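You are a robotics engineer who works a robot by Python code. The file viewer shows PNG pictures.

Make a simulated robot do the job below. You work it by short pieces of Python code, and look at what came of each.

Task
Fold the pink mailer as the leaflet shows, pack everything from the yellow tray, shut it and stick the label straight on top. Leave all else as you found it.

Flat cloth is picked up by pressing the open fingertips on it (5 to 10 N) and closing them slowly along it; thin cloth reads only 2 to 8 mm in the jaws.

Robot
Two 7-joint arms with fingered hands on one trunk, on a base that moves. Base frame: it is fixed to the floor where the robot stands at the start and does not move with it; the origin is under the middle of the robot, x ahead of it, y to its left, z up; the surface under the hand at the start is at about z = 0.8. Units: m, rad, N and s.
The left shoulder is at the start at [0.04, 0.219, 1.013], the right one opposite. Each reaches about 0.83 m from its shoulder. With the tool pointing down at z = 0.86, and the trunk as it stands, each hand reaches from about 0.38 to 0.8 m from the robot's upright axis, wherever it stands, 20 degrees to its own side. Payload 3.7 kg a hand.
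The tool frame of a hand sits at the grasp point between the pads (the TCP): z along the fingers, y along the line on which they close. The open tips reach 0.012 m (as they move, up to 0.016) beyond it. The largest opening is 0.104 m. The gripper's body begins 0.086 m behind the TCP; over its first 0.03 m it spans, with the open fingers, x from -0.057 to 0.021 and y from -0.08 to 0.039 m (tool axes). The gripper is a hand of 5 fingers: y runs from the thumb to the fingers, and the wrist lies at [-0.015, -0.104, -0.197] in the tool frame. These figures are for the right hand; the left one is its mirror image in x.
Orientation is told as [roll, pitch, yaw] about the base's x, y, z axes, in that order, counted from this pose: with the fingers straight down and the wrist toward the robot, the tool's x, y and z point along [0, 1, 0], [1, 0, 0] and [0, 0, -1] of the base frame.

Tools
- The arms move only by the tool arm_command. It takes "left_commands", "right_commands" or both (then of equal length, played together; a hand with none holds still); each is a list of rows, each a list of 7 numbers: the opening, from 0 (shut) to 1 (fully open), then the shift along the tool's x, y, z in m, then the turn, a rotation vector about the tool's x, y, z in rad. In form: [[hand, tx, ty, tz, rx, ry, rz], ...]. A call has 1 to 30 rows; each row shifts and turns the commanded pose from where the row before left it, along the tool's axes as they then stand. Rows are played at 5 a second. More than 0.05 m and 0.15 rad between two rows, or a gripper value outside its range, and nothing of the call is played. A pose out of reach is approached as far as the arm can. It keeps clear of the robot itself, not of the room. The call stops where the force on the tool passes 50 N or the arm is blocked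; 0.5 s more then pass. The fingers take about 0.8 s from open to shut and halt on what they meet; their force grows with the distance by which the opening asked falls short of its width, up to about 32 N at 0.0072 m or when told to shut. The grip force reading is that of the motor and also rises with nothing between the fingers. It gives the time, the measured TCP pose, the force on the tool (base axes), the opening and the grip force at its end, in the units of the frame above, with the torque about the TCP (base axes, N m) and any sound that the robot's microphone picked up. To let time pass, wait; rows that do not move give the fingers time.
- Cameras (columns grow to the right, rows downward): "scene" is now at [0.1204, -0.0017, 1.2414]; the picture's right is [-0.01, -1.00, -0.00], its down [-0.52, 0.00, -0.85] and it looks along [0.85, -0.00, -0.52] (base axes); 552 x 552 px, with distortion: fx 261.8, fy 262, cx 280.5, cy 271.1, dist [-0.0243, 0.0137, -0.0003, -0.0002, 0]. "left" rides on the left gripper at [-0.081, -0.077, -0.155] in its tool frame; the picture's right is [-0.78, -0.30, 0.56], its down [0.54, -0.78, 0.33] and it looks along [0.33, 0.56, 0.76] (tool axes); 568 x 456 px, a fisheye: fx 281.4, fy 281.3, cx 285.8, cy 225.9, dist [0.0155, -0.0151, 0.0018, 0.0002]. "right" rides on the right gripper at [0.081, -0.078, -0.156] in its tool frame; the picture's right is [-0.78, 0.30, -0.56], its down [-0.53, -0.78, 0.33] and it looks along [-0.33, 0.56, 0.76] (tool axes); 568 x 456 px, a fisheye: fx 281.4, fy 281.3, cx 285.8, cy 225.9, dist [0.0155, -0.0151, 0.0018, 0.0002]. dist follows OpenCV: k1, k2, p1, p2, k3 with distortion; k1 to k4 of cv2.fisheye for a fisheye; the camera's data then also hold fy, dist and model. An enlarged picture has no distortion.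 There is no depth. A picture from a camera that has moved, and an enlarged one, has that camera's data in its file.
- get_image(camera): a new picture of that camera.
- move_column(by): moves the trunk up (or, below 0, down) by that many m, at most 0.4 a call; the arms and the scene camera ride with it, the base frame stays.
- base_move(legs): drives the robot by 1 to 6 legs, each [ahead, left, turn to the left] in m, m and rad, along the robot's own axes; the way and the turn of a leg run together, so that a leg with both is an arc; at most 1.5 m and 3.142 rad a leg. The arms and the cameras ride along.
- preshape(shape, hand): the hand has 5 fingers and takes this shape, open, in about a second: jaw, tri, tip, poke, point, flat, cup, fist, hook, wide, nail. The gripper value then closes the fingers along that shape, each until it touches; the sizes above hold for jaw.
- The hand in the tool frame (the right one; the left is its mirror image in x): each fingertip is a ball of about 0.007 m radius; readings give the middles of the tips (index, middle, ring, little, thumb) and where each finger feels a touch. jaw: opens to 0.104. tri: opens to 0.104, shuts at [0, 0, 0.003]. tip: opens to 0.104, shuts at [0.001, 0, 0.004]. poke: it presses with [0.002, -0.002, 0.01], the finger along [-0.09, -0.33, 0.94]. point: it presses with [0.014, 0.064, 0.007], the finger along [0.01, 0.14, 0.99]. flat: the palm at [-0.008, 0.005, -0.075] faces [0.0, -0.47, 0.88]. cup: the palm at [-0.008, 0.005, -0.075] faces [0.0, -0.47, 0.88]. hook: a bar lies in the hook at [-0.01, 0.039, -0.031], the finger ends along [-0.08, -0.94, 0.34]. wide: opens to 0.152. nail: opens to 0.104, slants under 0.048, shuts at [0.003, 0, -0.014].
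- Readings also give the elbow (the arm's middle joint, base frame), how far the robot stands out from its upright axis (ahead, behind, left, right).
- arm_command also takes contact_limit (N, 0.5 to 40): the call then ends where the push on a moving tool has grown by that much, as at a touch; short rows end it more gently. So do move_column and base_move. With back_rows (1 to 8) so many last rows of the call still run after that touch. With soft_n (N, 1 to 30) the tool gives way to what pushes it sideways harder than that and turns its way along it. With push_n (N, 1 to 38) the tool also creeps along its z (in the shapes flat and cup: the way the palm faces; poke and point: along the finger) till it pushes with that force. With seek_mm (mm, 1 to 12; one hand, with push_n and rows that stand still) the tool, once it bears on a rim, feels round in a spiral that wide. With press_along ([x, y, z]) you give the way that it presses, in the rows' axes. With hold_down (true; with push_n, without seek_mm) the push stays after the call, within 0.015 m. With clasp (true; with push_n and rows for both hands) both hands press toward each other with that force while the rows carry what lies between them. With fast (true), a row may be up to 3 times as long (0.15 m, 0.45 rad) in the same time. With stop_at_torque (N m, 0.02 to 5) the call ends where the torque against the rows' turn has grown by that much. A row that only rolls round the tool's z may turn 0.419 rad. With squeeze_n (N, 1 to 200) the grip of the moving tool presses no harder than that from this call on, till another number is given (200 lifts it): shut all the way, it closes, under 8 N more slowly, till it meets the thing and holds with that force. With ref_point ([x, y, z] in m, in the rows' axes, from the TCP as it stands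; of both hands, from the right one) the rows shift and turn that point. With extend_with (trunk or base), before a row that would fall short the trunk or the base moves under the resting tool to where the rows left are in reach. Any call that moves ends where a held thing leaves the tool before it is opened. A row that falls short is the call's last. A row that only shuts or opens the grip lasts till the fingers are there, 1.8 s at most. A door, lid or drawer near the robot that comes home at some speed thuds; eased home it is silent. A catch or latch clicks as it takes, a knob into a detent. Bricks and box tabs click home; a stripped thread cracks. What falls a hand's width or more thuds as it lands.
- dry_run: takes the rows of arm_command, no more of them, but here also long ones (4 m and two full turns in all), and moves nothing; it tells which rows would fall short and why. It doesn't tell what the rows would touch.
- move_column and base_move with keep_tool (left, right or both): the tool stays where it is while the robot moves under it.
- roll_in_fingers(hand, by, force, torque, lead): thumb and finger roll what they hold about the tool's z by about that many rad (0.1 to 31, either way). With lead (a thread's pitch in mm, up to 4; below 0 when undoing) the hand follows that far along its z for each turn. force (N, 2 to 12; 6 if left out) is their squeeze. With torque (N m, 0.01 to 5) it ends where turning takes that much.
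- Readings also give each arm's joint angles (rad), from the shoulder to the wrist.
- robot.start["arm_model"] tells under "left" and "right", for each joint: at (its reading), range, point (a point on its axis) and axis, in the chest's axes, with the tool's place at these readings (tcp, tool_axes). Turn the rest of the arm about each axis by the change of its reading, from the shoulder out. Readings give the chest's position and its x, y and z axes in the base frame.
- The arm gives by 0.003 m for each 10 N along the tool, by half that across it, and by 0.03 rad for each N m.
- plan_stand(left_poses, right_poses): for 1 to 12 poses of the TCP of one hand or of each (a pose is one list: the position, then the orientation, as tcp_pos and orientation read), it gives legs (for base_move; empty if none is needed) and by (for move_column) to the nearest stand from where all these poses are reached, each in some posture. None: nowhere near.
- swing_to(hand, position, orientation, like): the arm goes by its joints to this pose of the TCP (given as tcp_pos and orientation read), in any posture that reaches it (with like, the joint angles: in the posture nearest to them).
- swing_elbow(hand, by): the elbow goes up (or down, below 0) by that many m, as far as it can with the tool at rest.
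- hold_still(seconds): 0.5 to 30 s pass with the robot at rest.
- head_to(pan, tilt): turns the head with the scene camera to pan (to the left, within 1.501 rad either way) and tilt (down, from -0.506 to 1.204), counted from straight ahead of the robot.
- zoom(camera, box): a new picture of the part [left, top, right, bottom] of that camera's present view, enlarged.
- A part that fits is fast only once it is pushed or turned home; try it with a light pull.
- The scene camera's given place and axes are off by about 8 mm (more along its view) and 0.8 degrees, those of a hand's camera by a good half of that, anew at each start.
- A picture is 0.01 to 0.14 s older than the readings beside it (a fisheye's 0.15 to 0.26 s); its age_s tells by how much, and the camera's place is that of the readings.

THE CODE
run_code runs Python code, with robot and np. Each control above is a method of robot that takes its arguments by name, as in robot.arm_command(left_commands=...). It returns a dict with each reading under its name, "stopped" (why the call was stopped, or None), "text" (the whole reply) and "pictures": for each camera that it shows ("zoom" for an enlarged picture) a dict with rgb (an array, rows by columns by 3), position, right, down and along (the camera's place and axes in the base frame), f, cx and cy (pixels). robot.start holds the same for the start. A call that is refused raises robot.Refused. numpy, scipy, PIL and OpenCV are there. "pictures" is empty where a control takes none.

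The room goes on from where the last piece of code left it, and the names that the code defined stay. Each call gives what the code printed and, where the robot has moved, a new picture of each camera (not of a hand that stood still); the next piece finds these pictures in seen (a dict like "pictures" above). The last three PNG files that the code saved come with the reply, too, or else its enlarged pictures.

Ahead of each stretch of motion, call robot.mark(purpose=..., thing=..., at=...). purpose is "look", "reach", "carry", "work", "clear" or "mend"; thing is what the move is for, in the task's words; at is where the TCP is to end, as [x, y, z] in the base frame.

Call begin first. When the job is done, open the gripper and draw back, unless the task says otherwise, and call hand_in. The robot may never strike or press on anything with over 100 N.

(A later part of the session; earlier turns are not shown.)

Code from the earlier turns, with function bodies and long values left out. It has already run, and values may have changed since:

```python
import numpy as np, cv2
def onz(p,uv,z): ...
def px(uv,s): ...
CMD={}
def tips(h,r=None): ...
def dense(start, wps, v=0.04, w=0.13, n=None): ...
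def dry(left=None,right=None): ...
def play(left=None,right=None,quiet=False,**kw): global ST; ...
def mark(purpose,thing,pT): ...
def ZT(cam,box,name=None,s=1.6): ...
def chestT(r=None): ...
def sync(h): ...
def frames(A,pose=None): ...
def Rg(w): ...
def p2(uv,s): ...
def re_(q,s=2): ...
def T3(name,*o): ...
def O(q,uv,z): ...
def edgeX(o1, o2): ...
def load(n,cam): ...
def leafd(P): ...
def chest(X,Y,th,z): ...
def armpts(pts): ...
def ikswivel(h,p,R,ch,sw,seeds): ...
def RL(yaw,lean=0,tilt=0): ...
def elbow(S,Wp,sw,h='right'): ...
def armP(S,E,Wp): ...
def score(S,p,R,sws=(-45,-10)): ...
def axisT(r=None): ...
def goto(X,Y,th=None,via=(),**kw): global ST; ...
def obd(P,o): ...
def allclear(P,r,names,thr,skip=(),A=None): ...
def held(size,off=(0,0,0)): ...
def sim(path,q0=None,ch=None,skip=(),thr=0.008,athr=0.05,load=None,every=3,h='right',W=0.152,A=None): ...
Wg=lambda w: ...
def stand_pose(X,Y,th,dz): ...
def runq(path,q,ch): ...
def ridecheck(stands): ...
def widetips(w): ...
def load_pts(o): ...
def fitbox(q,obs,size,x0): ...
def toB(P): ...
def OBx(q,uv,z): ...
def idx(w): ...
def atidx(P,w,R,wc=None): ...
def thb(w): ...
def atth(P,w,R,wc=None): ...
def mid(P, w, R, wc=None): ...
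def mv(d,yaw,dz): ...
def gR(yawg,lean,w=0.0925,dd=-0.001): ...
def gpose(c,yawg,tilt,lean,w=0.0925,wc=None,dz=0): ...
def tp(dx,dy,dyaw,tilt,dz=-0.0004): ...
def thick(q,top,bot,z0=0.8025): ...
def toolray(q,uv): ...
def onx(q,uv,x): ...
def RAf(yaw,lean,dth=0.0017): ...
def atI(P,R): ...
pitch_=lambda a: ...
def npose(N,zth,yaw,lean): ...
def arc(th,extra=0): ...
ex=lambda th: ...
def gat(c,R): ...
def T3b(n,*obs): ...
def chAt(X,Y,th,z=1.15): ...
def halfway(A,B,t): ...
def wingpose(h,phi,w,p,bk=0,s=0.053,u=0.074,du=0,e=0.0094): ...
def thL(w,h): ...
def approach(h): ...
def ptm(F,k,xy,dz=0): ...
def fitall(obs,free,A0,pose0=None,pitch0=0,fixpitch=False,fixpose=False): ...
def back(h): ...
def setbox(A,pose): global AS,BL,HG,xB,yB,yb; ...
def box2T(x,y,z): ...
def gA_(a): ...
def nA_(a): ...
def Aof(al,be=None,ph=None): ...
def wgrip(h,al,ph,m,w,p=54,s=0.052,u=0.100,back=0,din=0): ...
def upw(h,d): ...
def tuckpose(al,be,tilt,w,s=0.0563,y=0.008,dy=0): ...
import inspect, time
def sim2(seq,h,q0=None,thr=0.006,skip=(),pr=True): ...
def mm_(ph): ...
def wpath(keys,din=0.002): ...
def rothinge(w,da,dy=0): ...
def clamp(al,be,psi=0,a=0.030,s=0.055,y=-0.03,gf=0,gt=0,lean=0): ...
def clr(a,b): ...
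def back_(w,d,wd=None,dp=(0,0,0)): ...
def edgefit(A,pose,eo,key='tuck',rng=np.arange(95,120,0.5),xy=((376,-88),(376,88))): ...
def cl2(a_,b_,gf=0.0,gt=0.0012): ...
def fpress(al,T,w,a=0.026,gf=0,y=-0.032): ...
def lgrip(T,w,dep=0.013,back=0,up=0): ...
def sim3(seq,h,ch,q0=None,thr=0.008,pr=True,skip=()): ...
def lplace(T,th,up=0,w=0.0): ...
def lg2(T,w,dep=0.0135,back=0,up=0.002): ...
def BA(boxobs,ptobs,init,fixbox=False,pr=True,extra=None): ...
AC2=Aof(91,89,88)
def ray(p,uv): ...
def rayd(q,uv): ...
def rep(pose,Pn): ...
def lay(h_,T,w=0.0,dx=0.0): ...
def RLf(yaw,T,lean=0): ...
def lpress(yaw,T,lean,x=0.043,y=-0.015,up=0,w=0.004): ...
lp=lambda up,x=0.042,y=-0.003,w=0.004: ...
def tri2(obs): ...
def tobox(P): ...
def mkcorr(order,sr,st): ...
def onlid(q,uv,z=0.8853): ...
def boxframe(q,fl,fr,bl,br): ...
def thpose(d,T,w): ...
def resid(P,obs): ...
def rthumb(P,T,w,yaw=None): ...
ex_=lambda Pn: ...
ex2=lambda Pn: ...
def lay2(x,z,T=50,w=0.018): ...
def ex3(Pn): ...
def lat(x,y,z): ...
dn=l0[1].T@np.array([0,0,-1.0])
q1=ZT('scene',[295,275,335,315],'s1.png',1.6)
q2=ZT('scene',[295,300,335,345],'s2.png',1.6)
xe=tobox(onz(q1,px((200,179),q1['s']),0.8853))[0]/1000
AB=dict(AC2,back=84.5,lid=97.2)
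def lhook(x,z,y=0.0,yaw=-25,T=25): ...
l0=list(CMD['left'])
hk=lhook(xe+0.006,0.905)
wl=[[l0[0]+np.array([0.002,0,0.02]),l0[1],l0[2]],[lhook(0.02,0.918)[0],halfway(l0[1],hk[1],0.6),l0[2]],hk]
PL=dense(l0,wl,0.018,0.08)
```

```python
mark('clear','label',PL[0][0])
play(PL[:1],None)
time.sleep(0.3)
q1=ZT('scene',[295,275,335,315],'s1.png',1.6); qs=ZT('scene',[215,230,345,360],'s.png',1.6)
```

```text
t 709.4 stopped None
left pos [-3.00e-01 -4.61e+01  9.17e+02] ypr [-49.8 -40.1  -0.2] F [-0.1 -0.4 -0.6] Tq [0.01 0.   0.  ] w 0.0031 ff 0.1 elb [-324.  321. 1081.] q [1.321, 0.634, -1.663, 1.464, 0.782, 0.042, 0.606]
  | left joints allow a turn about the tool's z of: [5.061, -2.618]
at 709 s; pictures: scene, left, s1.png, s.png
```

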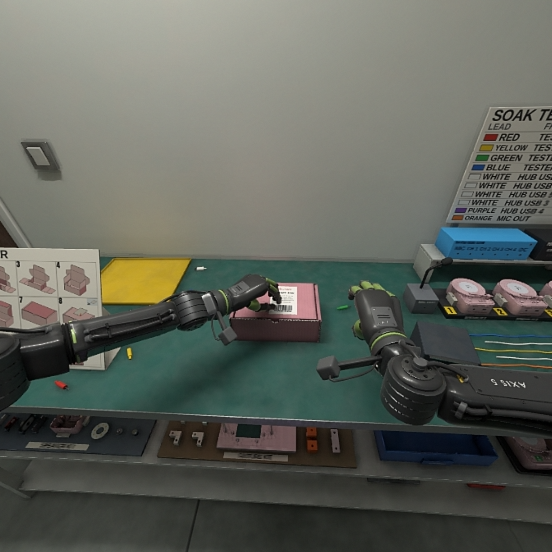

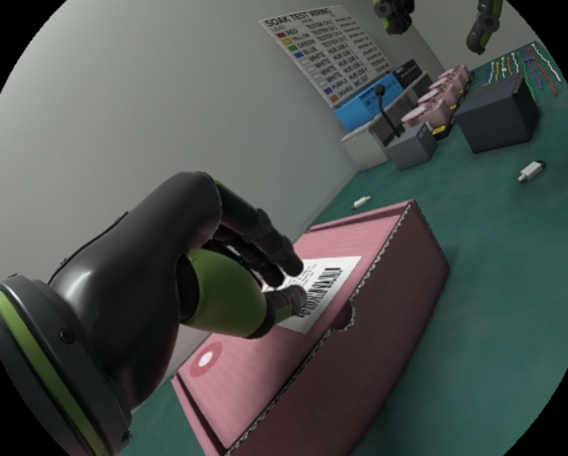

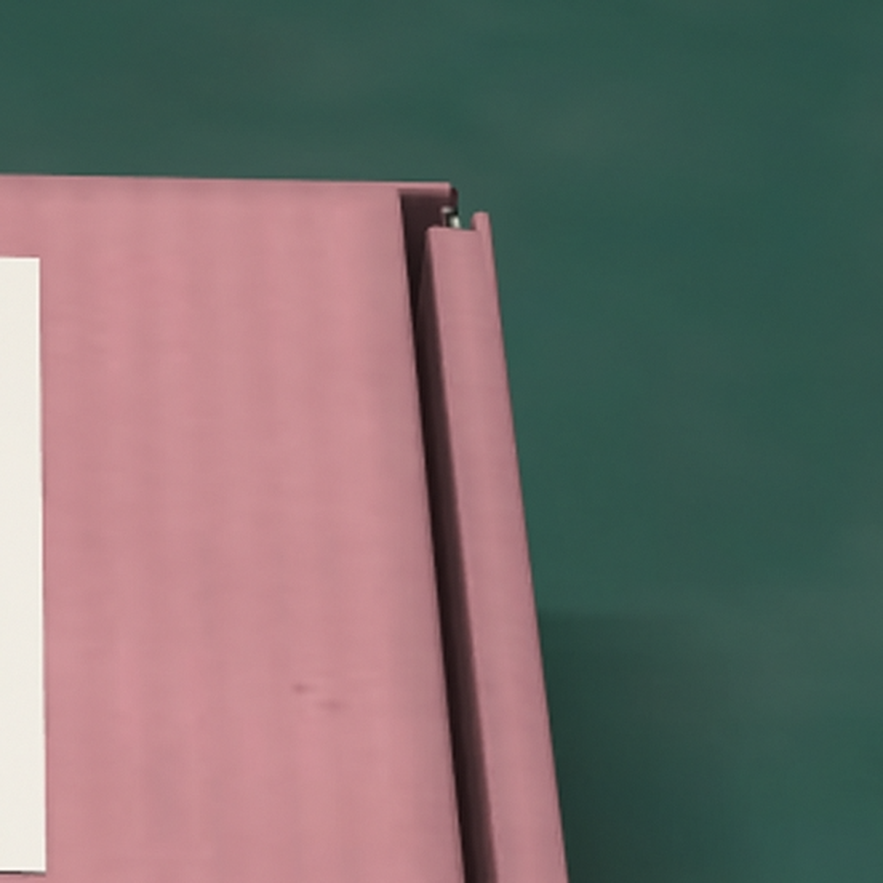

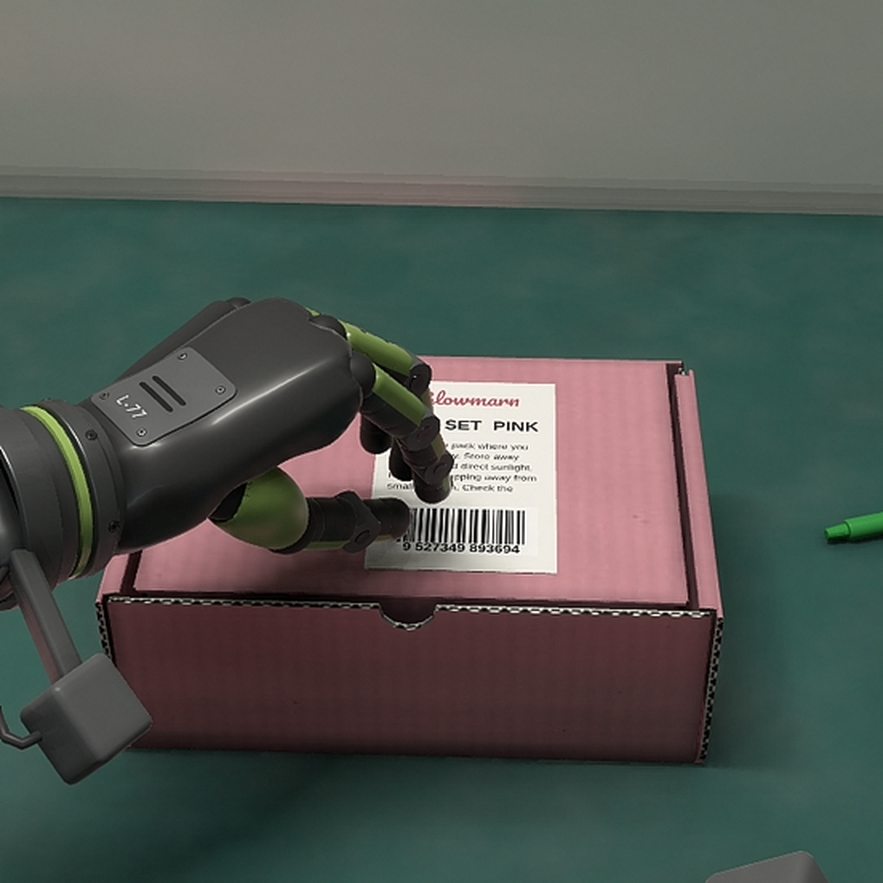

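```python
mark('mend','pink mailer back wall',lhook(xe+0.006,0.889)[0])
play(PL[1:],None,quiet=True)
play([lhook(xe+0.006,z) for z in (0.899,0.895,0.892,0.8895,0.887,0.8845,0.882)],None,contact_limit=3); print(tobox(tips('left')[4]))
ql2=ZT('left',[220,220,380,380],'l.png',1.6); qs=ZT('scene',[215,230,345,360],'s.png',1.6); qr=ZT('right',[90,130,210,250],'r.png',1.6)
```

```text
t 714.0 stopped stopped in row 7 (left hand): the force on the tool changed by as much as was asked; the commanded pose now lies on the row's line, as far along as the tool got
left pos [138.1 -55.7 898.2] ypr [-25.2 -25.    0.3] F [1.5 0.1 1.5] Tq [0.03 0.01 0.04] w 0.0031 ff 0.1 elb [-270.  178. 1086.] q [1.389, 0.147, -1.62, 0.744, 1.077, -0.335, 0.473]
  | left_touch: [-, -, -, -, [-0.0032, -0.0163, 0.0067]]
  | left joints allow a turn about the tool's z of: [0.0, 0.0]
  | stopped in row 7 (left hand): the force on the tool changed by as much as was asked; the commanded pose now lies on the row's line, as far along as the tool got
[ 89.6  -2.2 891.5]
at 714 s; pictures: scene, left, l.png, s.png, r.png
```

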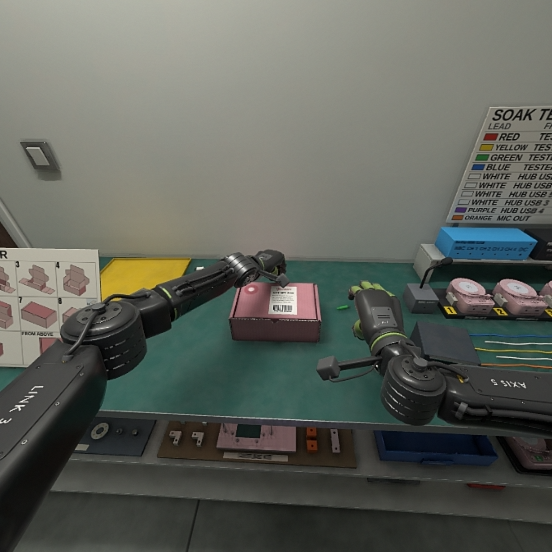

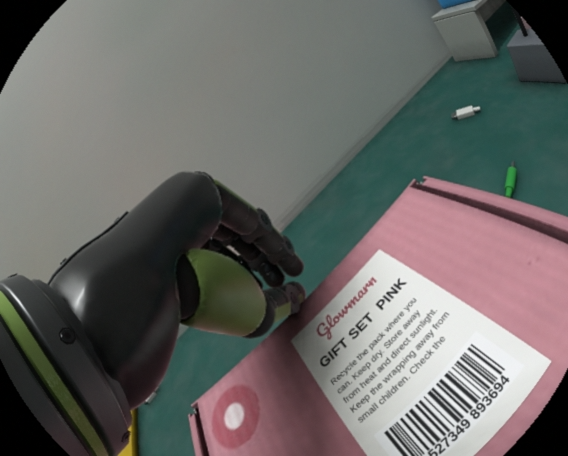

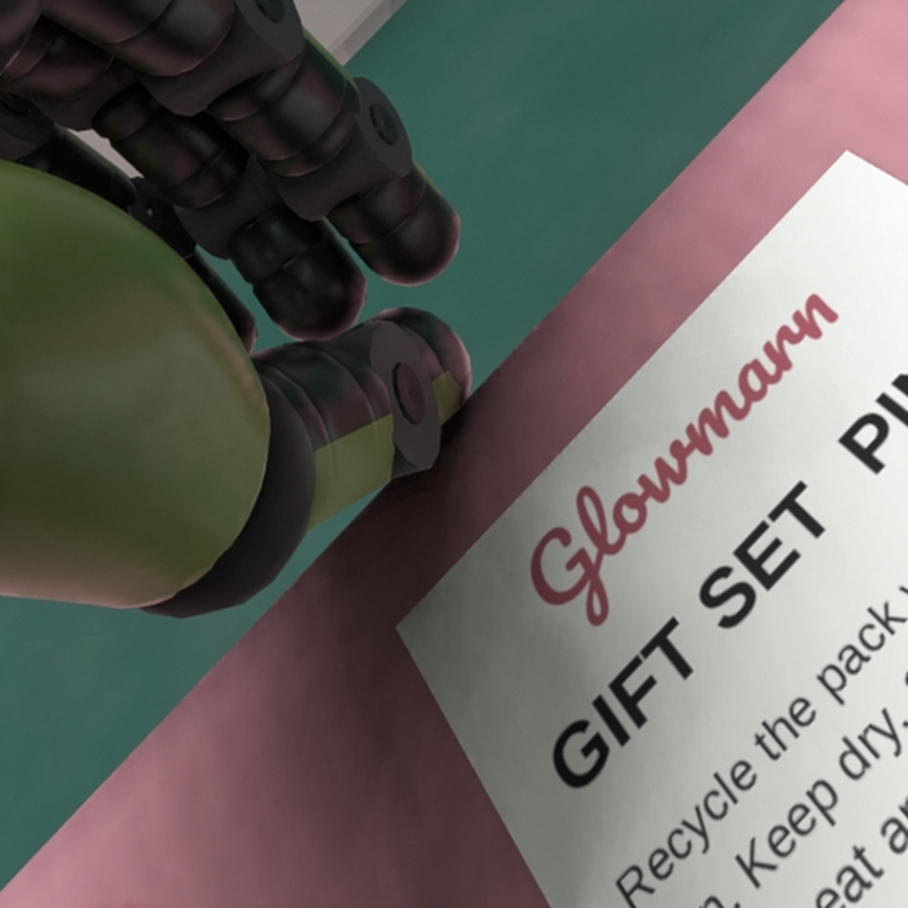

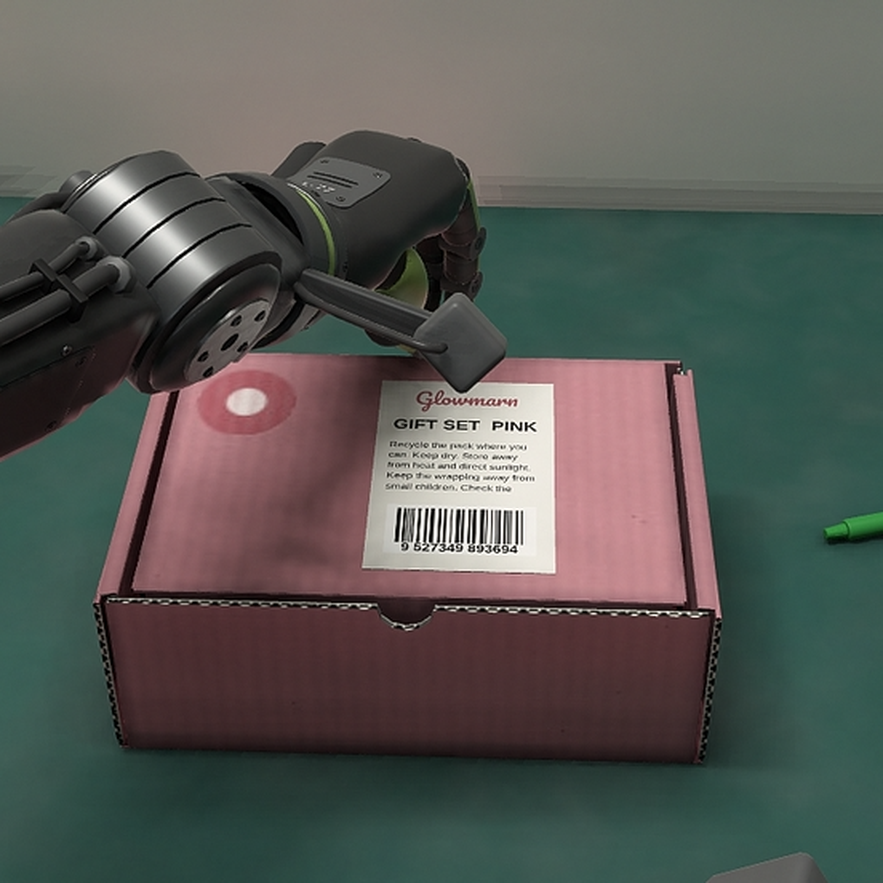

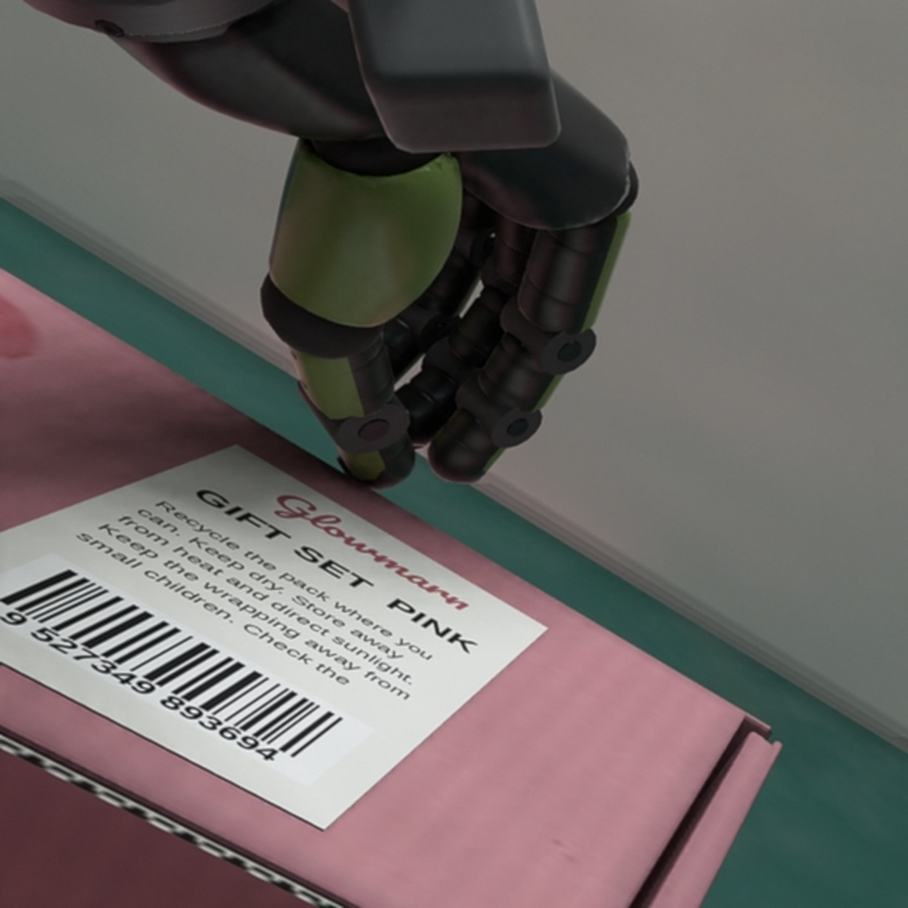

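```python
sync('left'); l0=list(CMD['left']); dn=l0[1].T@np.array([0,0,-1.0])
PL=[[l0[0]-xB*d,l0[1],l0[2]] for d in (0,0,0,0.0015,0.003,0.0045,0.006,0.0075,0.009,0.009)]
mark('mend','pink mailer back wall',PL[-1][0])
play(PL,None,push_n=16,press_along=[float(v) for v in dn]); sync('left'); print(tobox(tips('left')[4]))
q1=ZT('scene',[295,275,335,315],'s1.png',1.6); qs=ZT('scene',[215,230,345,360],'s.png',1.6); qr=ZT('right',[90,130,210,250],'r.png',1.6)
```

```text
t 716.5 stopped None
left pos [132.2 -54.7 895.1] ypr [-25.  -25.6   0. ] F [ 6.9  0.3 18.9] Tq [ 0.06  0.08 -0.06] w 0.0051 ff 0.0 elb [-272.  185. 1082.] q [1.37, 0.173, -1.597, 0.796, 0.974, -0.342, 0.555]
  | left_touch: [-, -, -, -, [-0.0027, -0.0135, 0.0056]]
  | left joints allow a turn about the tool's z of: [0.0, -1.222]
[ 85.4  -2.2 890.9]
at 716 s; pictures: scene, left, s1.png, s.png, r.png
```

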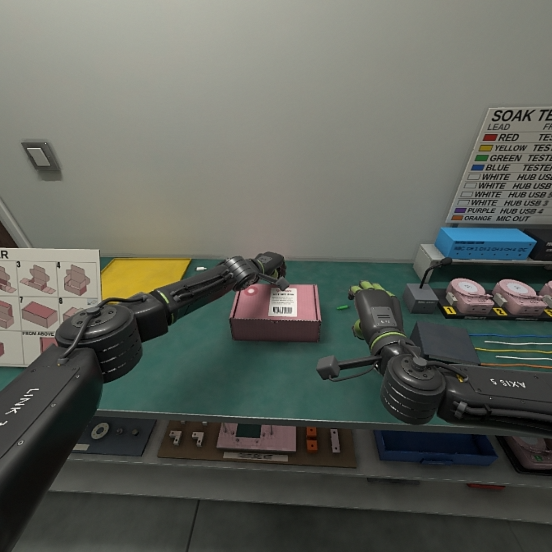

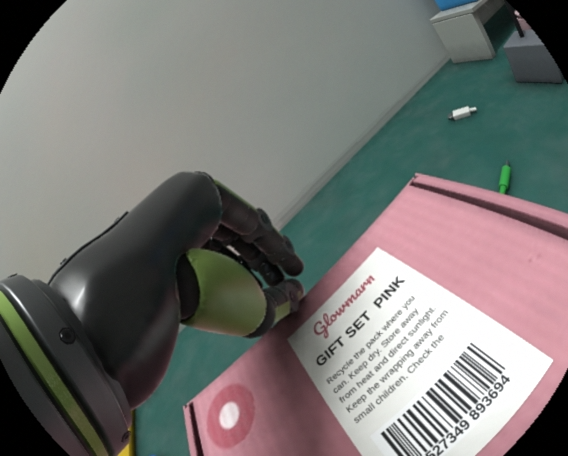

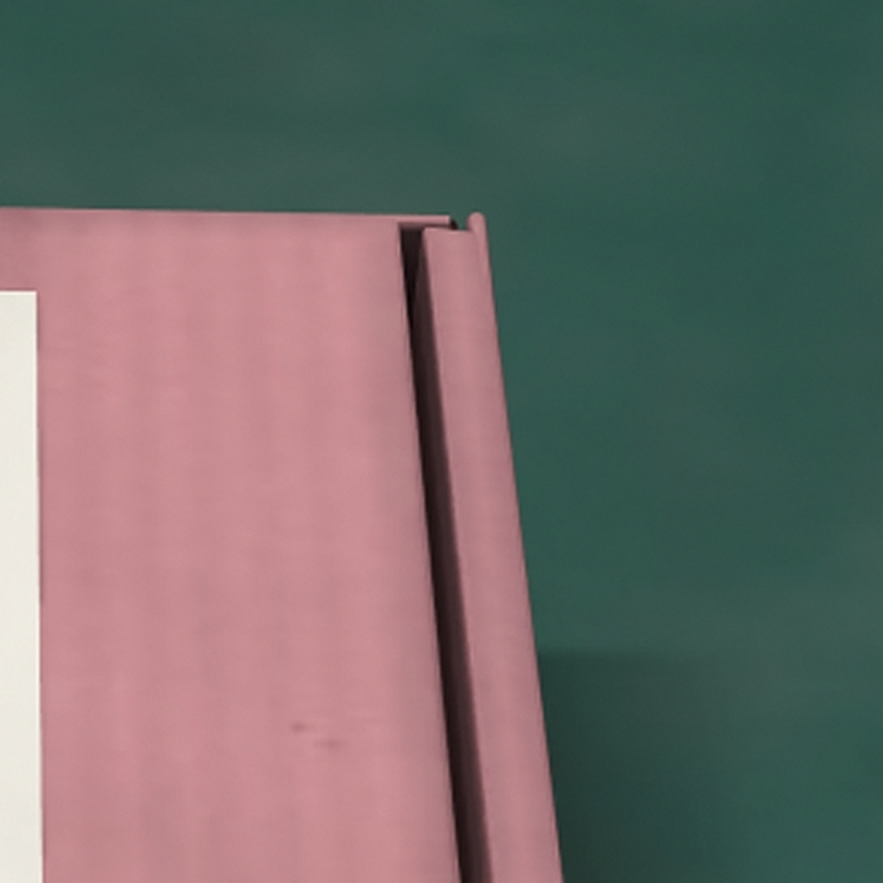

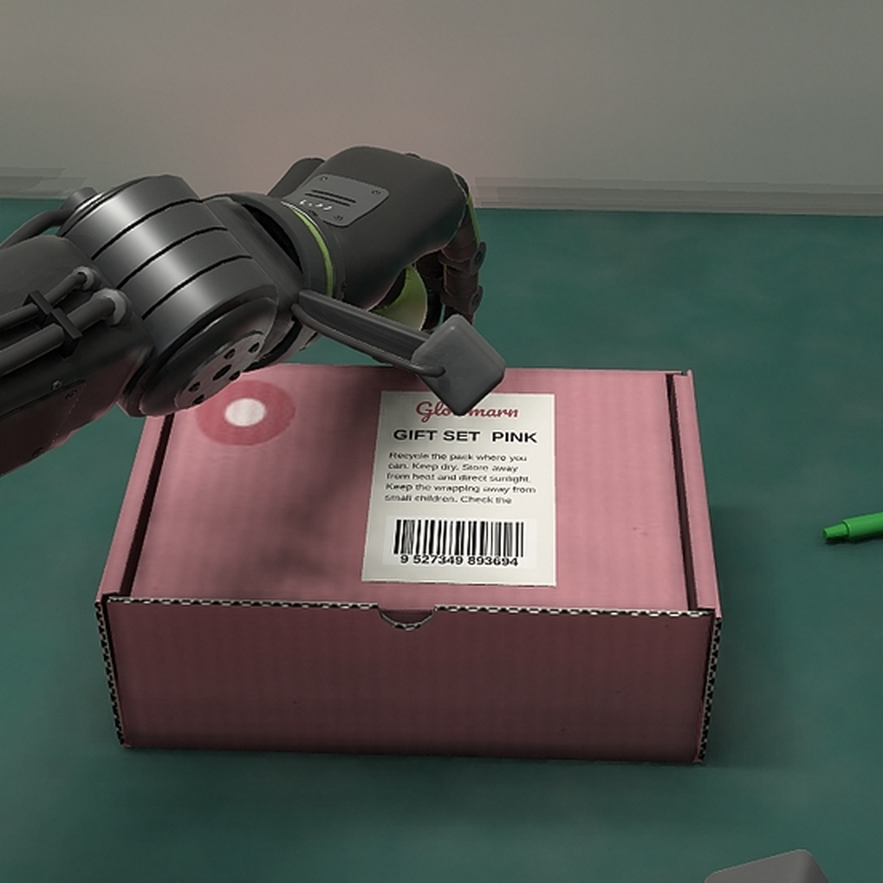

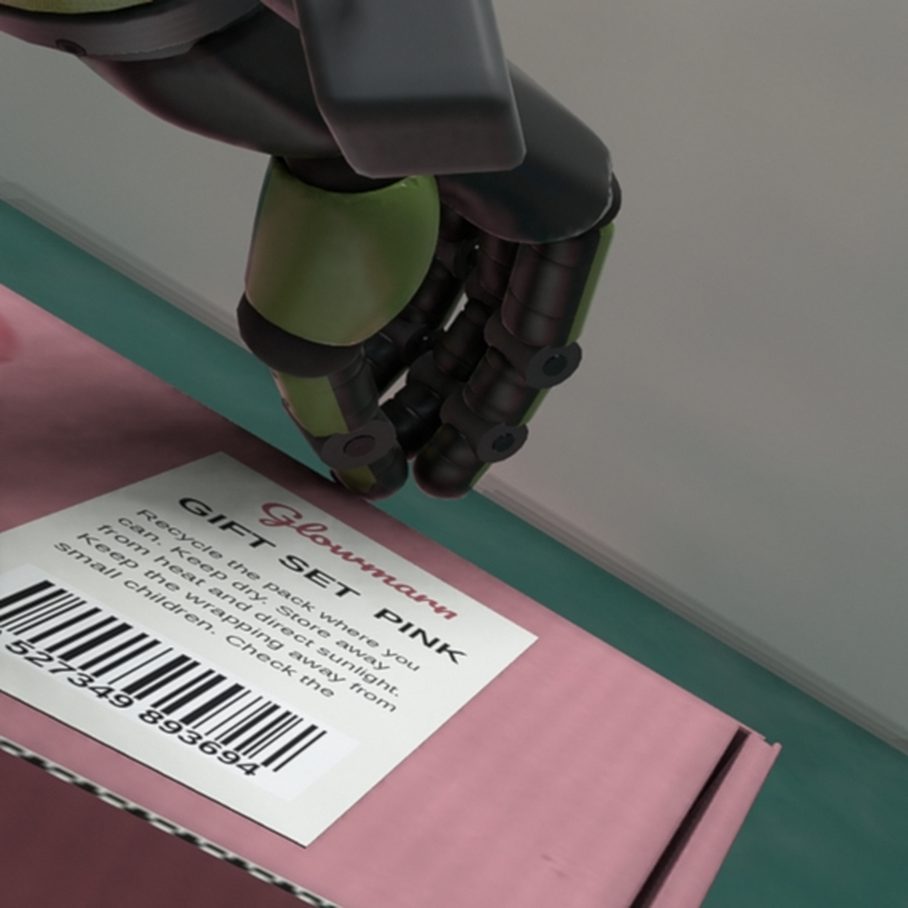

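```python
l0=list(CMD['left']); Re=RLf(-5,35,0)
wl=[[l0[0]+np.array([0.003,0,0.016]),l0[1],l0[2]],[l0[0]+np.array([-0.012,0.012,0.065]),l0[1],Wg(0.02)],[np.array([0.02,0.04,1.01]),halfway(l0[1],Re,0.6),Wg(0.06)],[np.array([-0.09,0.135,1.02]),Re,Wg(0.085)]]
PL=dense(l0,wl,0.022,0.1)
sim3([(i,w) for i,w in enumerate(PL)][::2],'left',chestT(),thr=0.01); d_=dry(PL,None); print(d_)
mark('clear','pink mailer',PL[-1][0])
play(PL,None)
time.sleep(0.3)
q1=ZT('scene',[295,275,335,315],'s1.png',1.6); qs=ZT('scene',[215,250,335,370],'s.png',1.6); ql=ZT('left',[330,200,568,438],'l.png',1.6)
```

```text
0 [132 -55 903] [ 1.39  0.16 -1.6   0.78  1.03 -0.36  0.51] e0 wr [ -23   33 1037] el [-270  182 1089] {'back': 'thumb3 3', 'lid': 'thumb3 3'} 
2 [119 -45 943] [ 1.44  0.26 -1.58  0.96  0.96 -0.46  0.6 ] e0 wr [ -36   43 1078] el [-273  213 1109]  
4 [ 99 -28 969] [ 1.44  0.38 -1.51  1.19  0.74 -0.59  0.81] e0 wr [ -64   53 1099] el [-282  249 1110]  
6 [ 69  -3 991] [ 1.43  0.51 -1.45  1.44  0.59 -0.73  0.97] e0 wr [-102   69 1115] el [-299  287 1109]  
8 [  37   25 1006] [ 1.41  0.63 -1.42  1.66  0.49 -0.86  1.08] e0 wr [-142   88 1124] el [-319  321 1107]  
10 [   6   52 1012] [ 1.38  0.74 -1.39  1.83  0.41 -0.95  1.16] e0 wr [-179  106 1126] el [-341  350 1104]  
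12 [ -25   79 1016] [ 1.35  0.86 -1.38  1.99  0.36 -1.01  1.22] e0 wr [-214  126 1126] el [-366  376 1104]  
14 [ -57  107 1019] [ 1.33  0.97 -1.36  2.13  0.32 -1.06  1.28] e0 wr [-250  146 1125] el [-396  400 1105]  
16 [ -90  135 1020] [ 1.29  1.1  -1.35  2.27  0.27 -1.09  1.33] e0 wr [-287  167 1122] el [-430  423 1108]  
every row is in reach
left fingertips at the last pose, as now bent (base frame): [[0.605, 0.041, 1.022], [0.612, 0.057, 1.022], [0.617, 0.072, 1.026], [0.618, 0.089, 1.037], [0.594, 0.053, 1.015]]
t 721.1 stopped None
left pos [ -89.8  134.9 1018.6] ypr [ -5.  -34.8  -0.1] F [ 0.6  0.  -0.5] Tq [0.04 0.   0.  ] w 0.0846 ff 0.1 elb [-429.  420. 1109.] q [1.319, 1.11, -1.372, 2.269, 0.286, -1.086, 1.337]
  | left joints allow a turn about the tool's z of: [0.698, -1.745]
at 721 s; pictures: scene, left, s1.png, s.png, l.png
```

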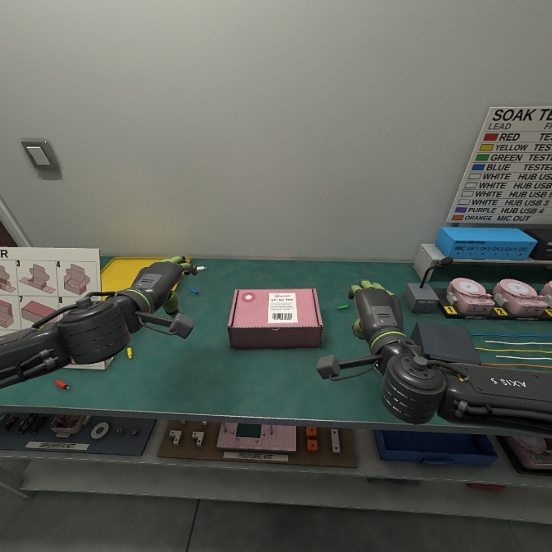

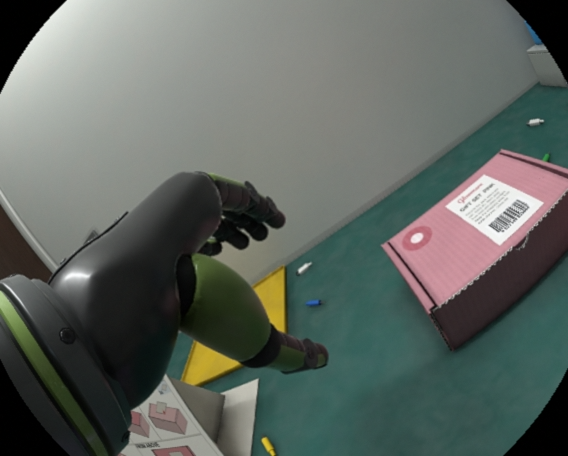

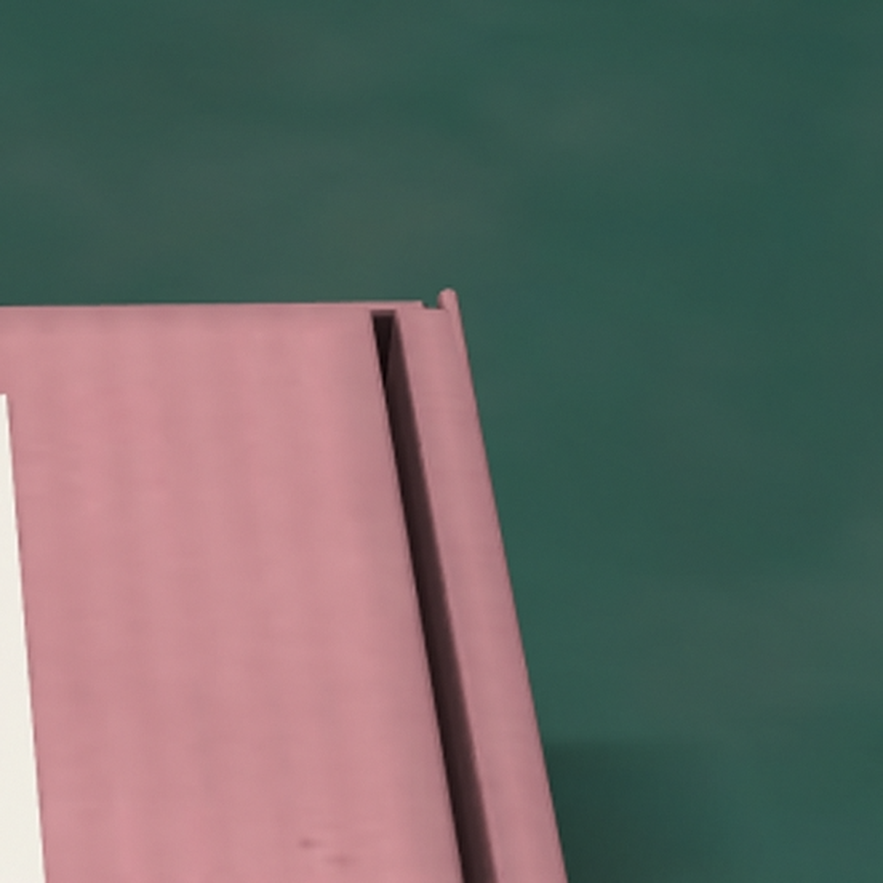

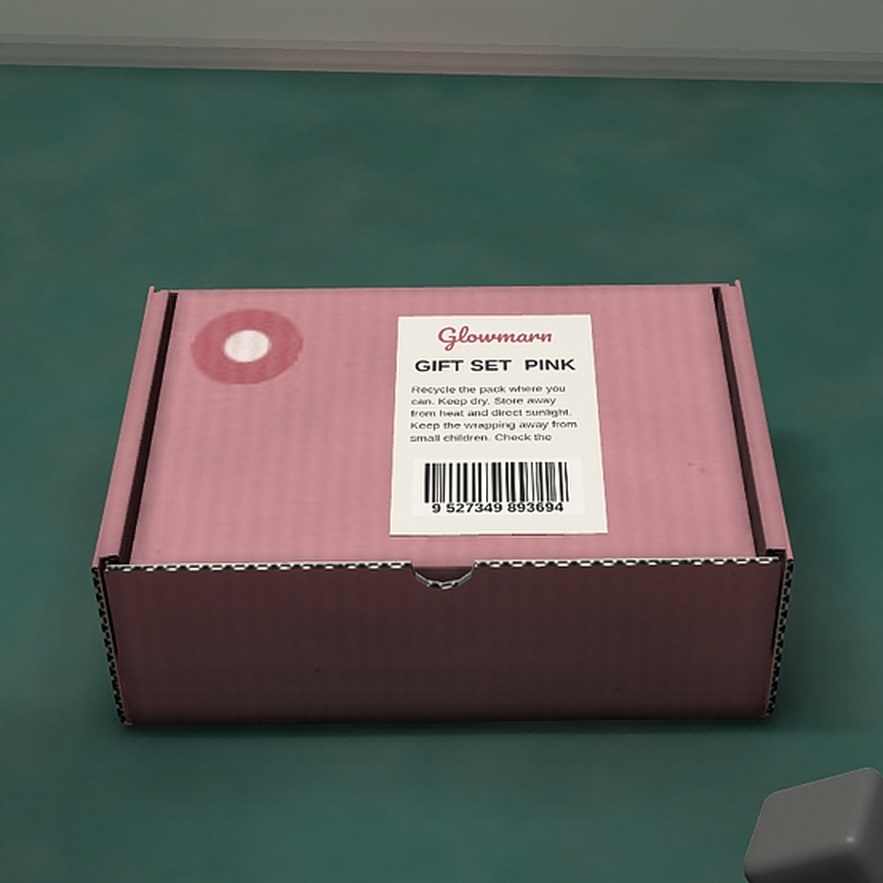

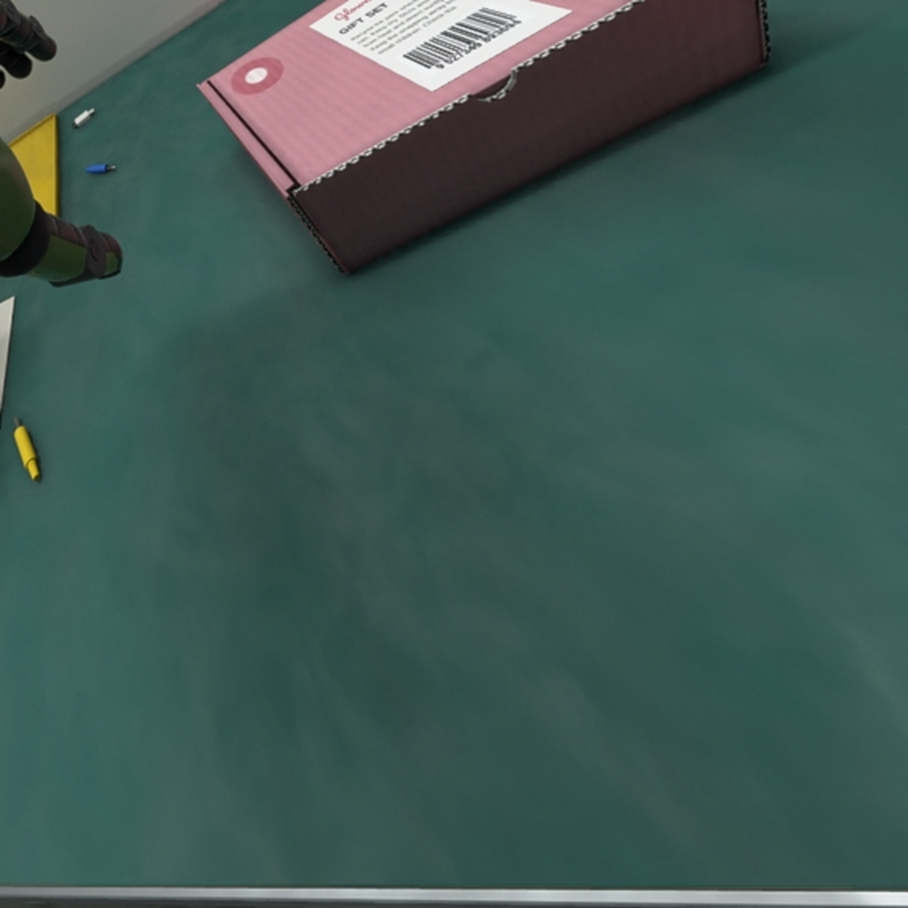

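```python
bf=boxframe(qs,(105,567),(781,558),(176,291),(713,286))
cs=[bf(onlid(qs,uv,z)) for uv,z in [((399,316),0.8850),((590,314),0.8850),((608,533),0.8822),((391,535),0.8822)]]; print(cs)
cs=np.array(cs); print('centre',cs.mean(0),'side yaw',np.degrees(np.arctan2(cs[0,1]-cs[3,1],cs[0,0]-cs[3,0])),np.degrees(np.arctan2(cs[1,1]-cs[2,1],cs[1,0]-cs[2,0])))
a0=qs['rgb'].astype(float)
ST=robot.hold_still(seconds=3)
qs2=ZT('scene',[215,250,335,370],'s.png',1.6); d=np.abs(cv2.GaussianBlur(qs2['rgb'].astype(float)-a0,(0,0),1.5)).max(2); print('max change',d.max(),(d>15).sum())
qr=ZT('right',[0,120,220,340],'r.png',1.6); ql=ZT('left',[370,120,568,318],'l.png',1.6)
```

```text
width 0.2304 0.216 depth 0.1454 yaw 1.83 mid [ 0.0165 -0.047   0.8846]
[array([56.2, 18.1]), array([ 56.2, -57.4]), array([-58.4, -57.2]), array([-58.2,  18.2])]
centre [ -1.05  -19.575] side yaw -0.050083710594342926 -0.09999253288676373
max change 5.71094739740946 0
at 724 s; pictures: scene, s.png, r.png, l.png
```

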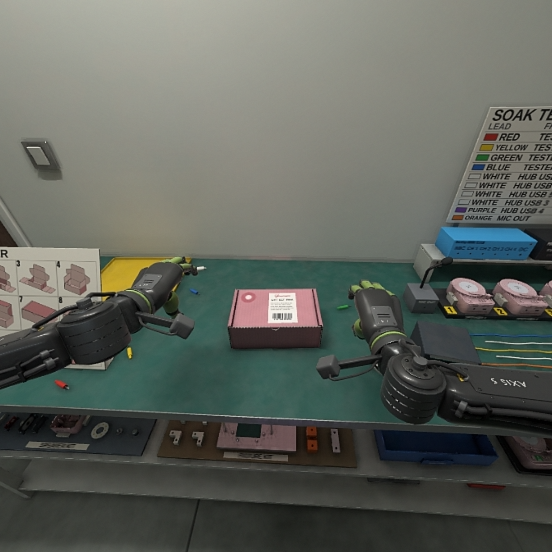

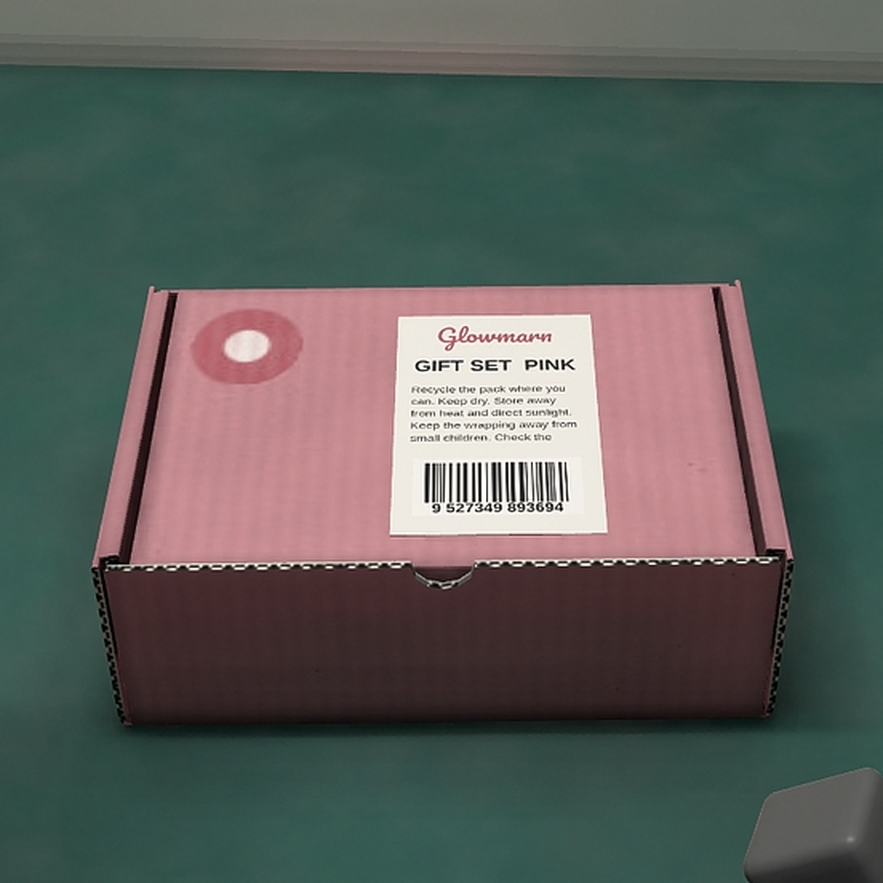

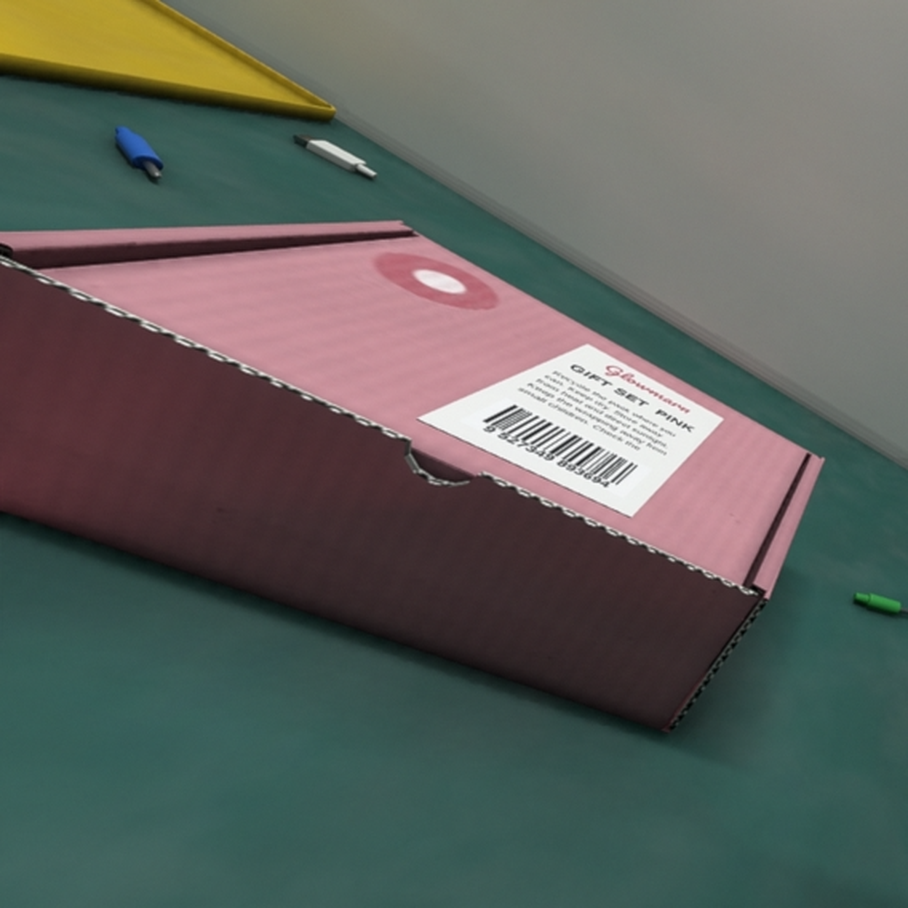

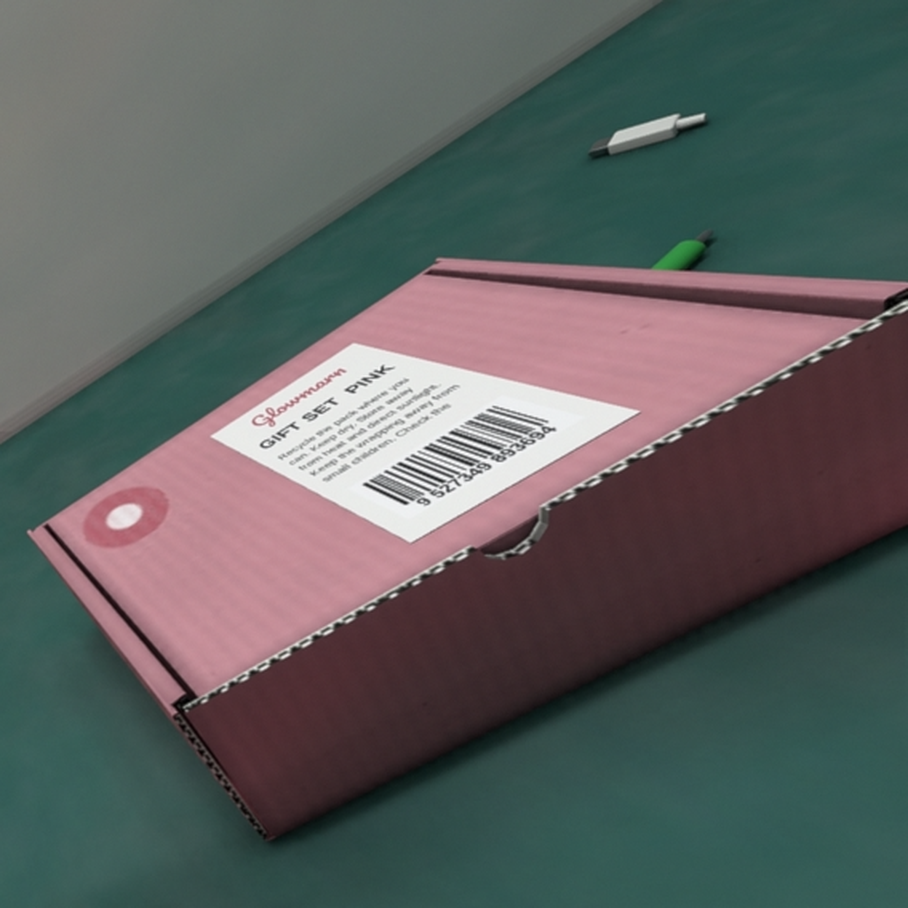

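Request:
hand_in()

```text
Handed in.
```

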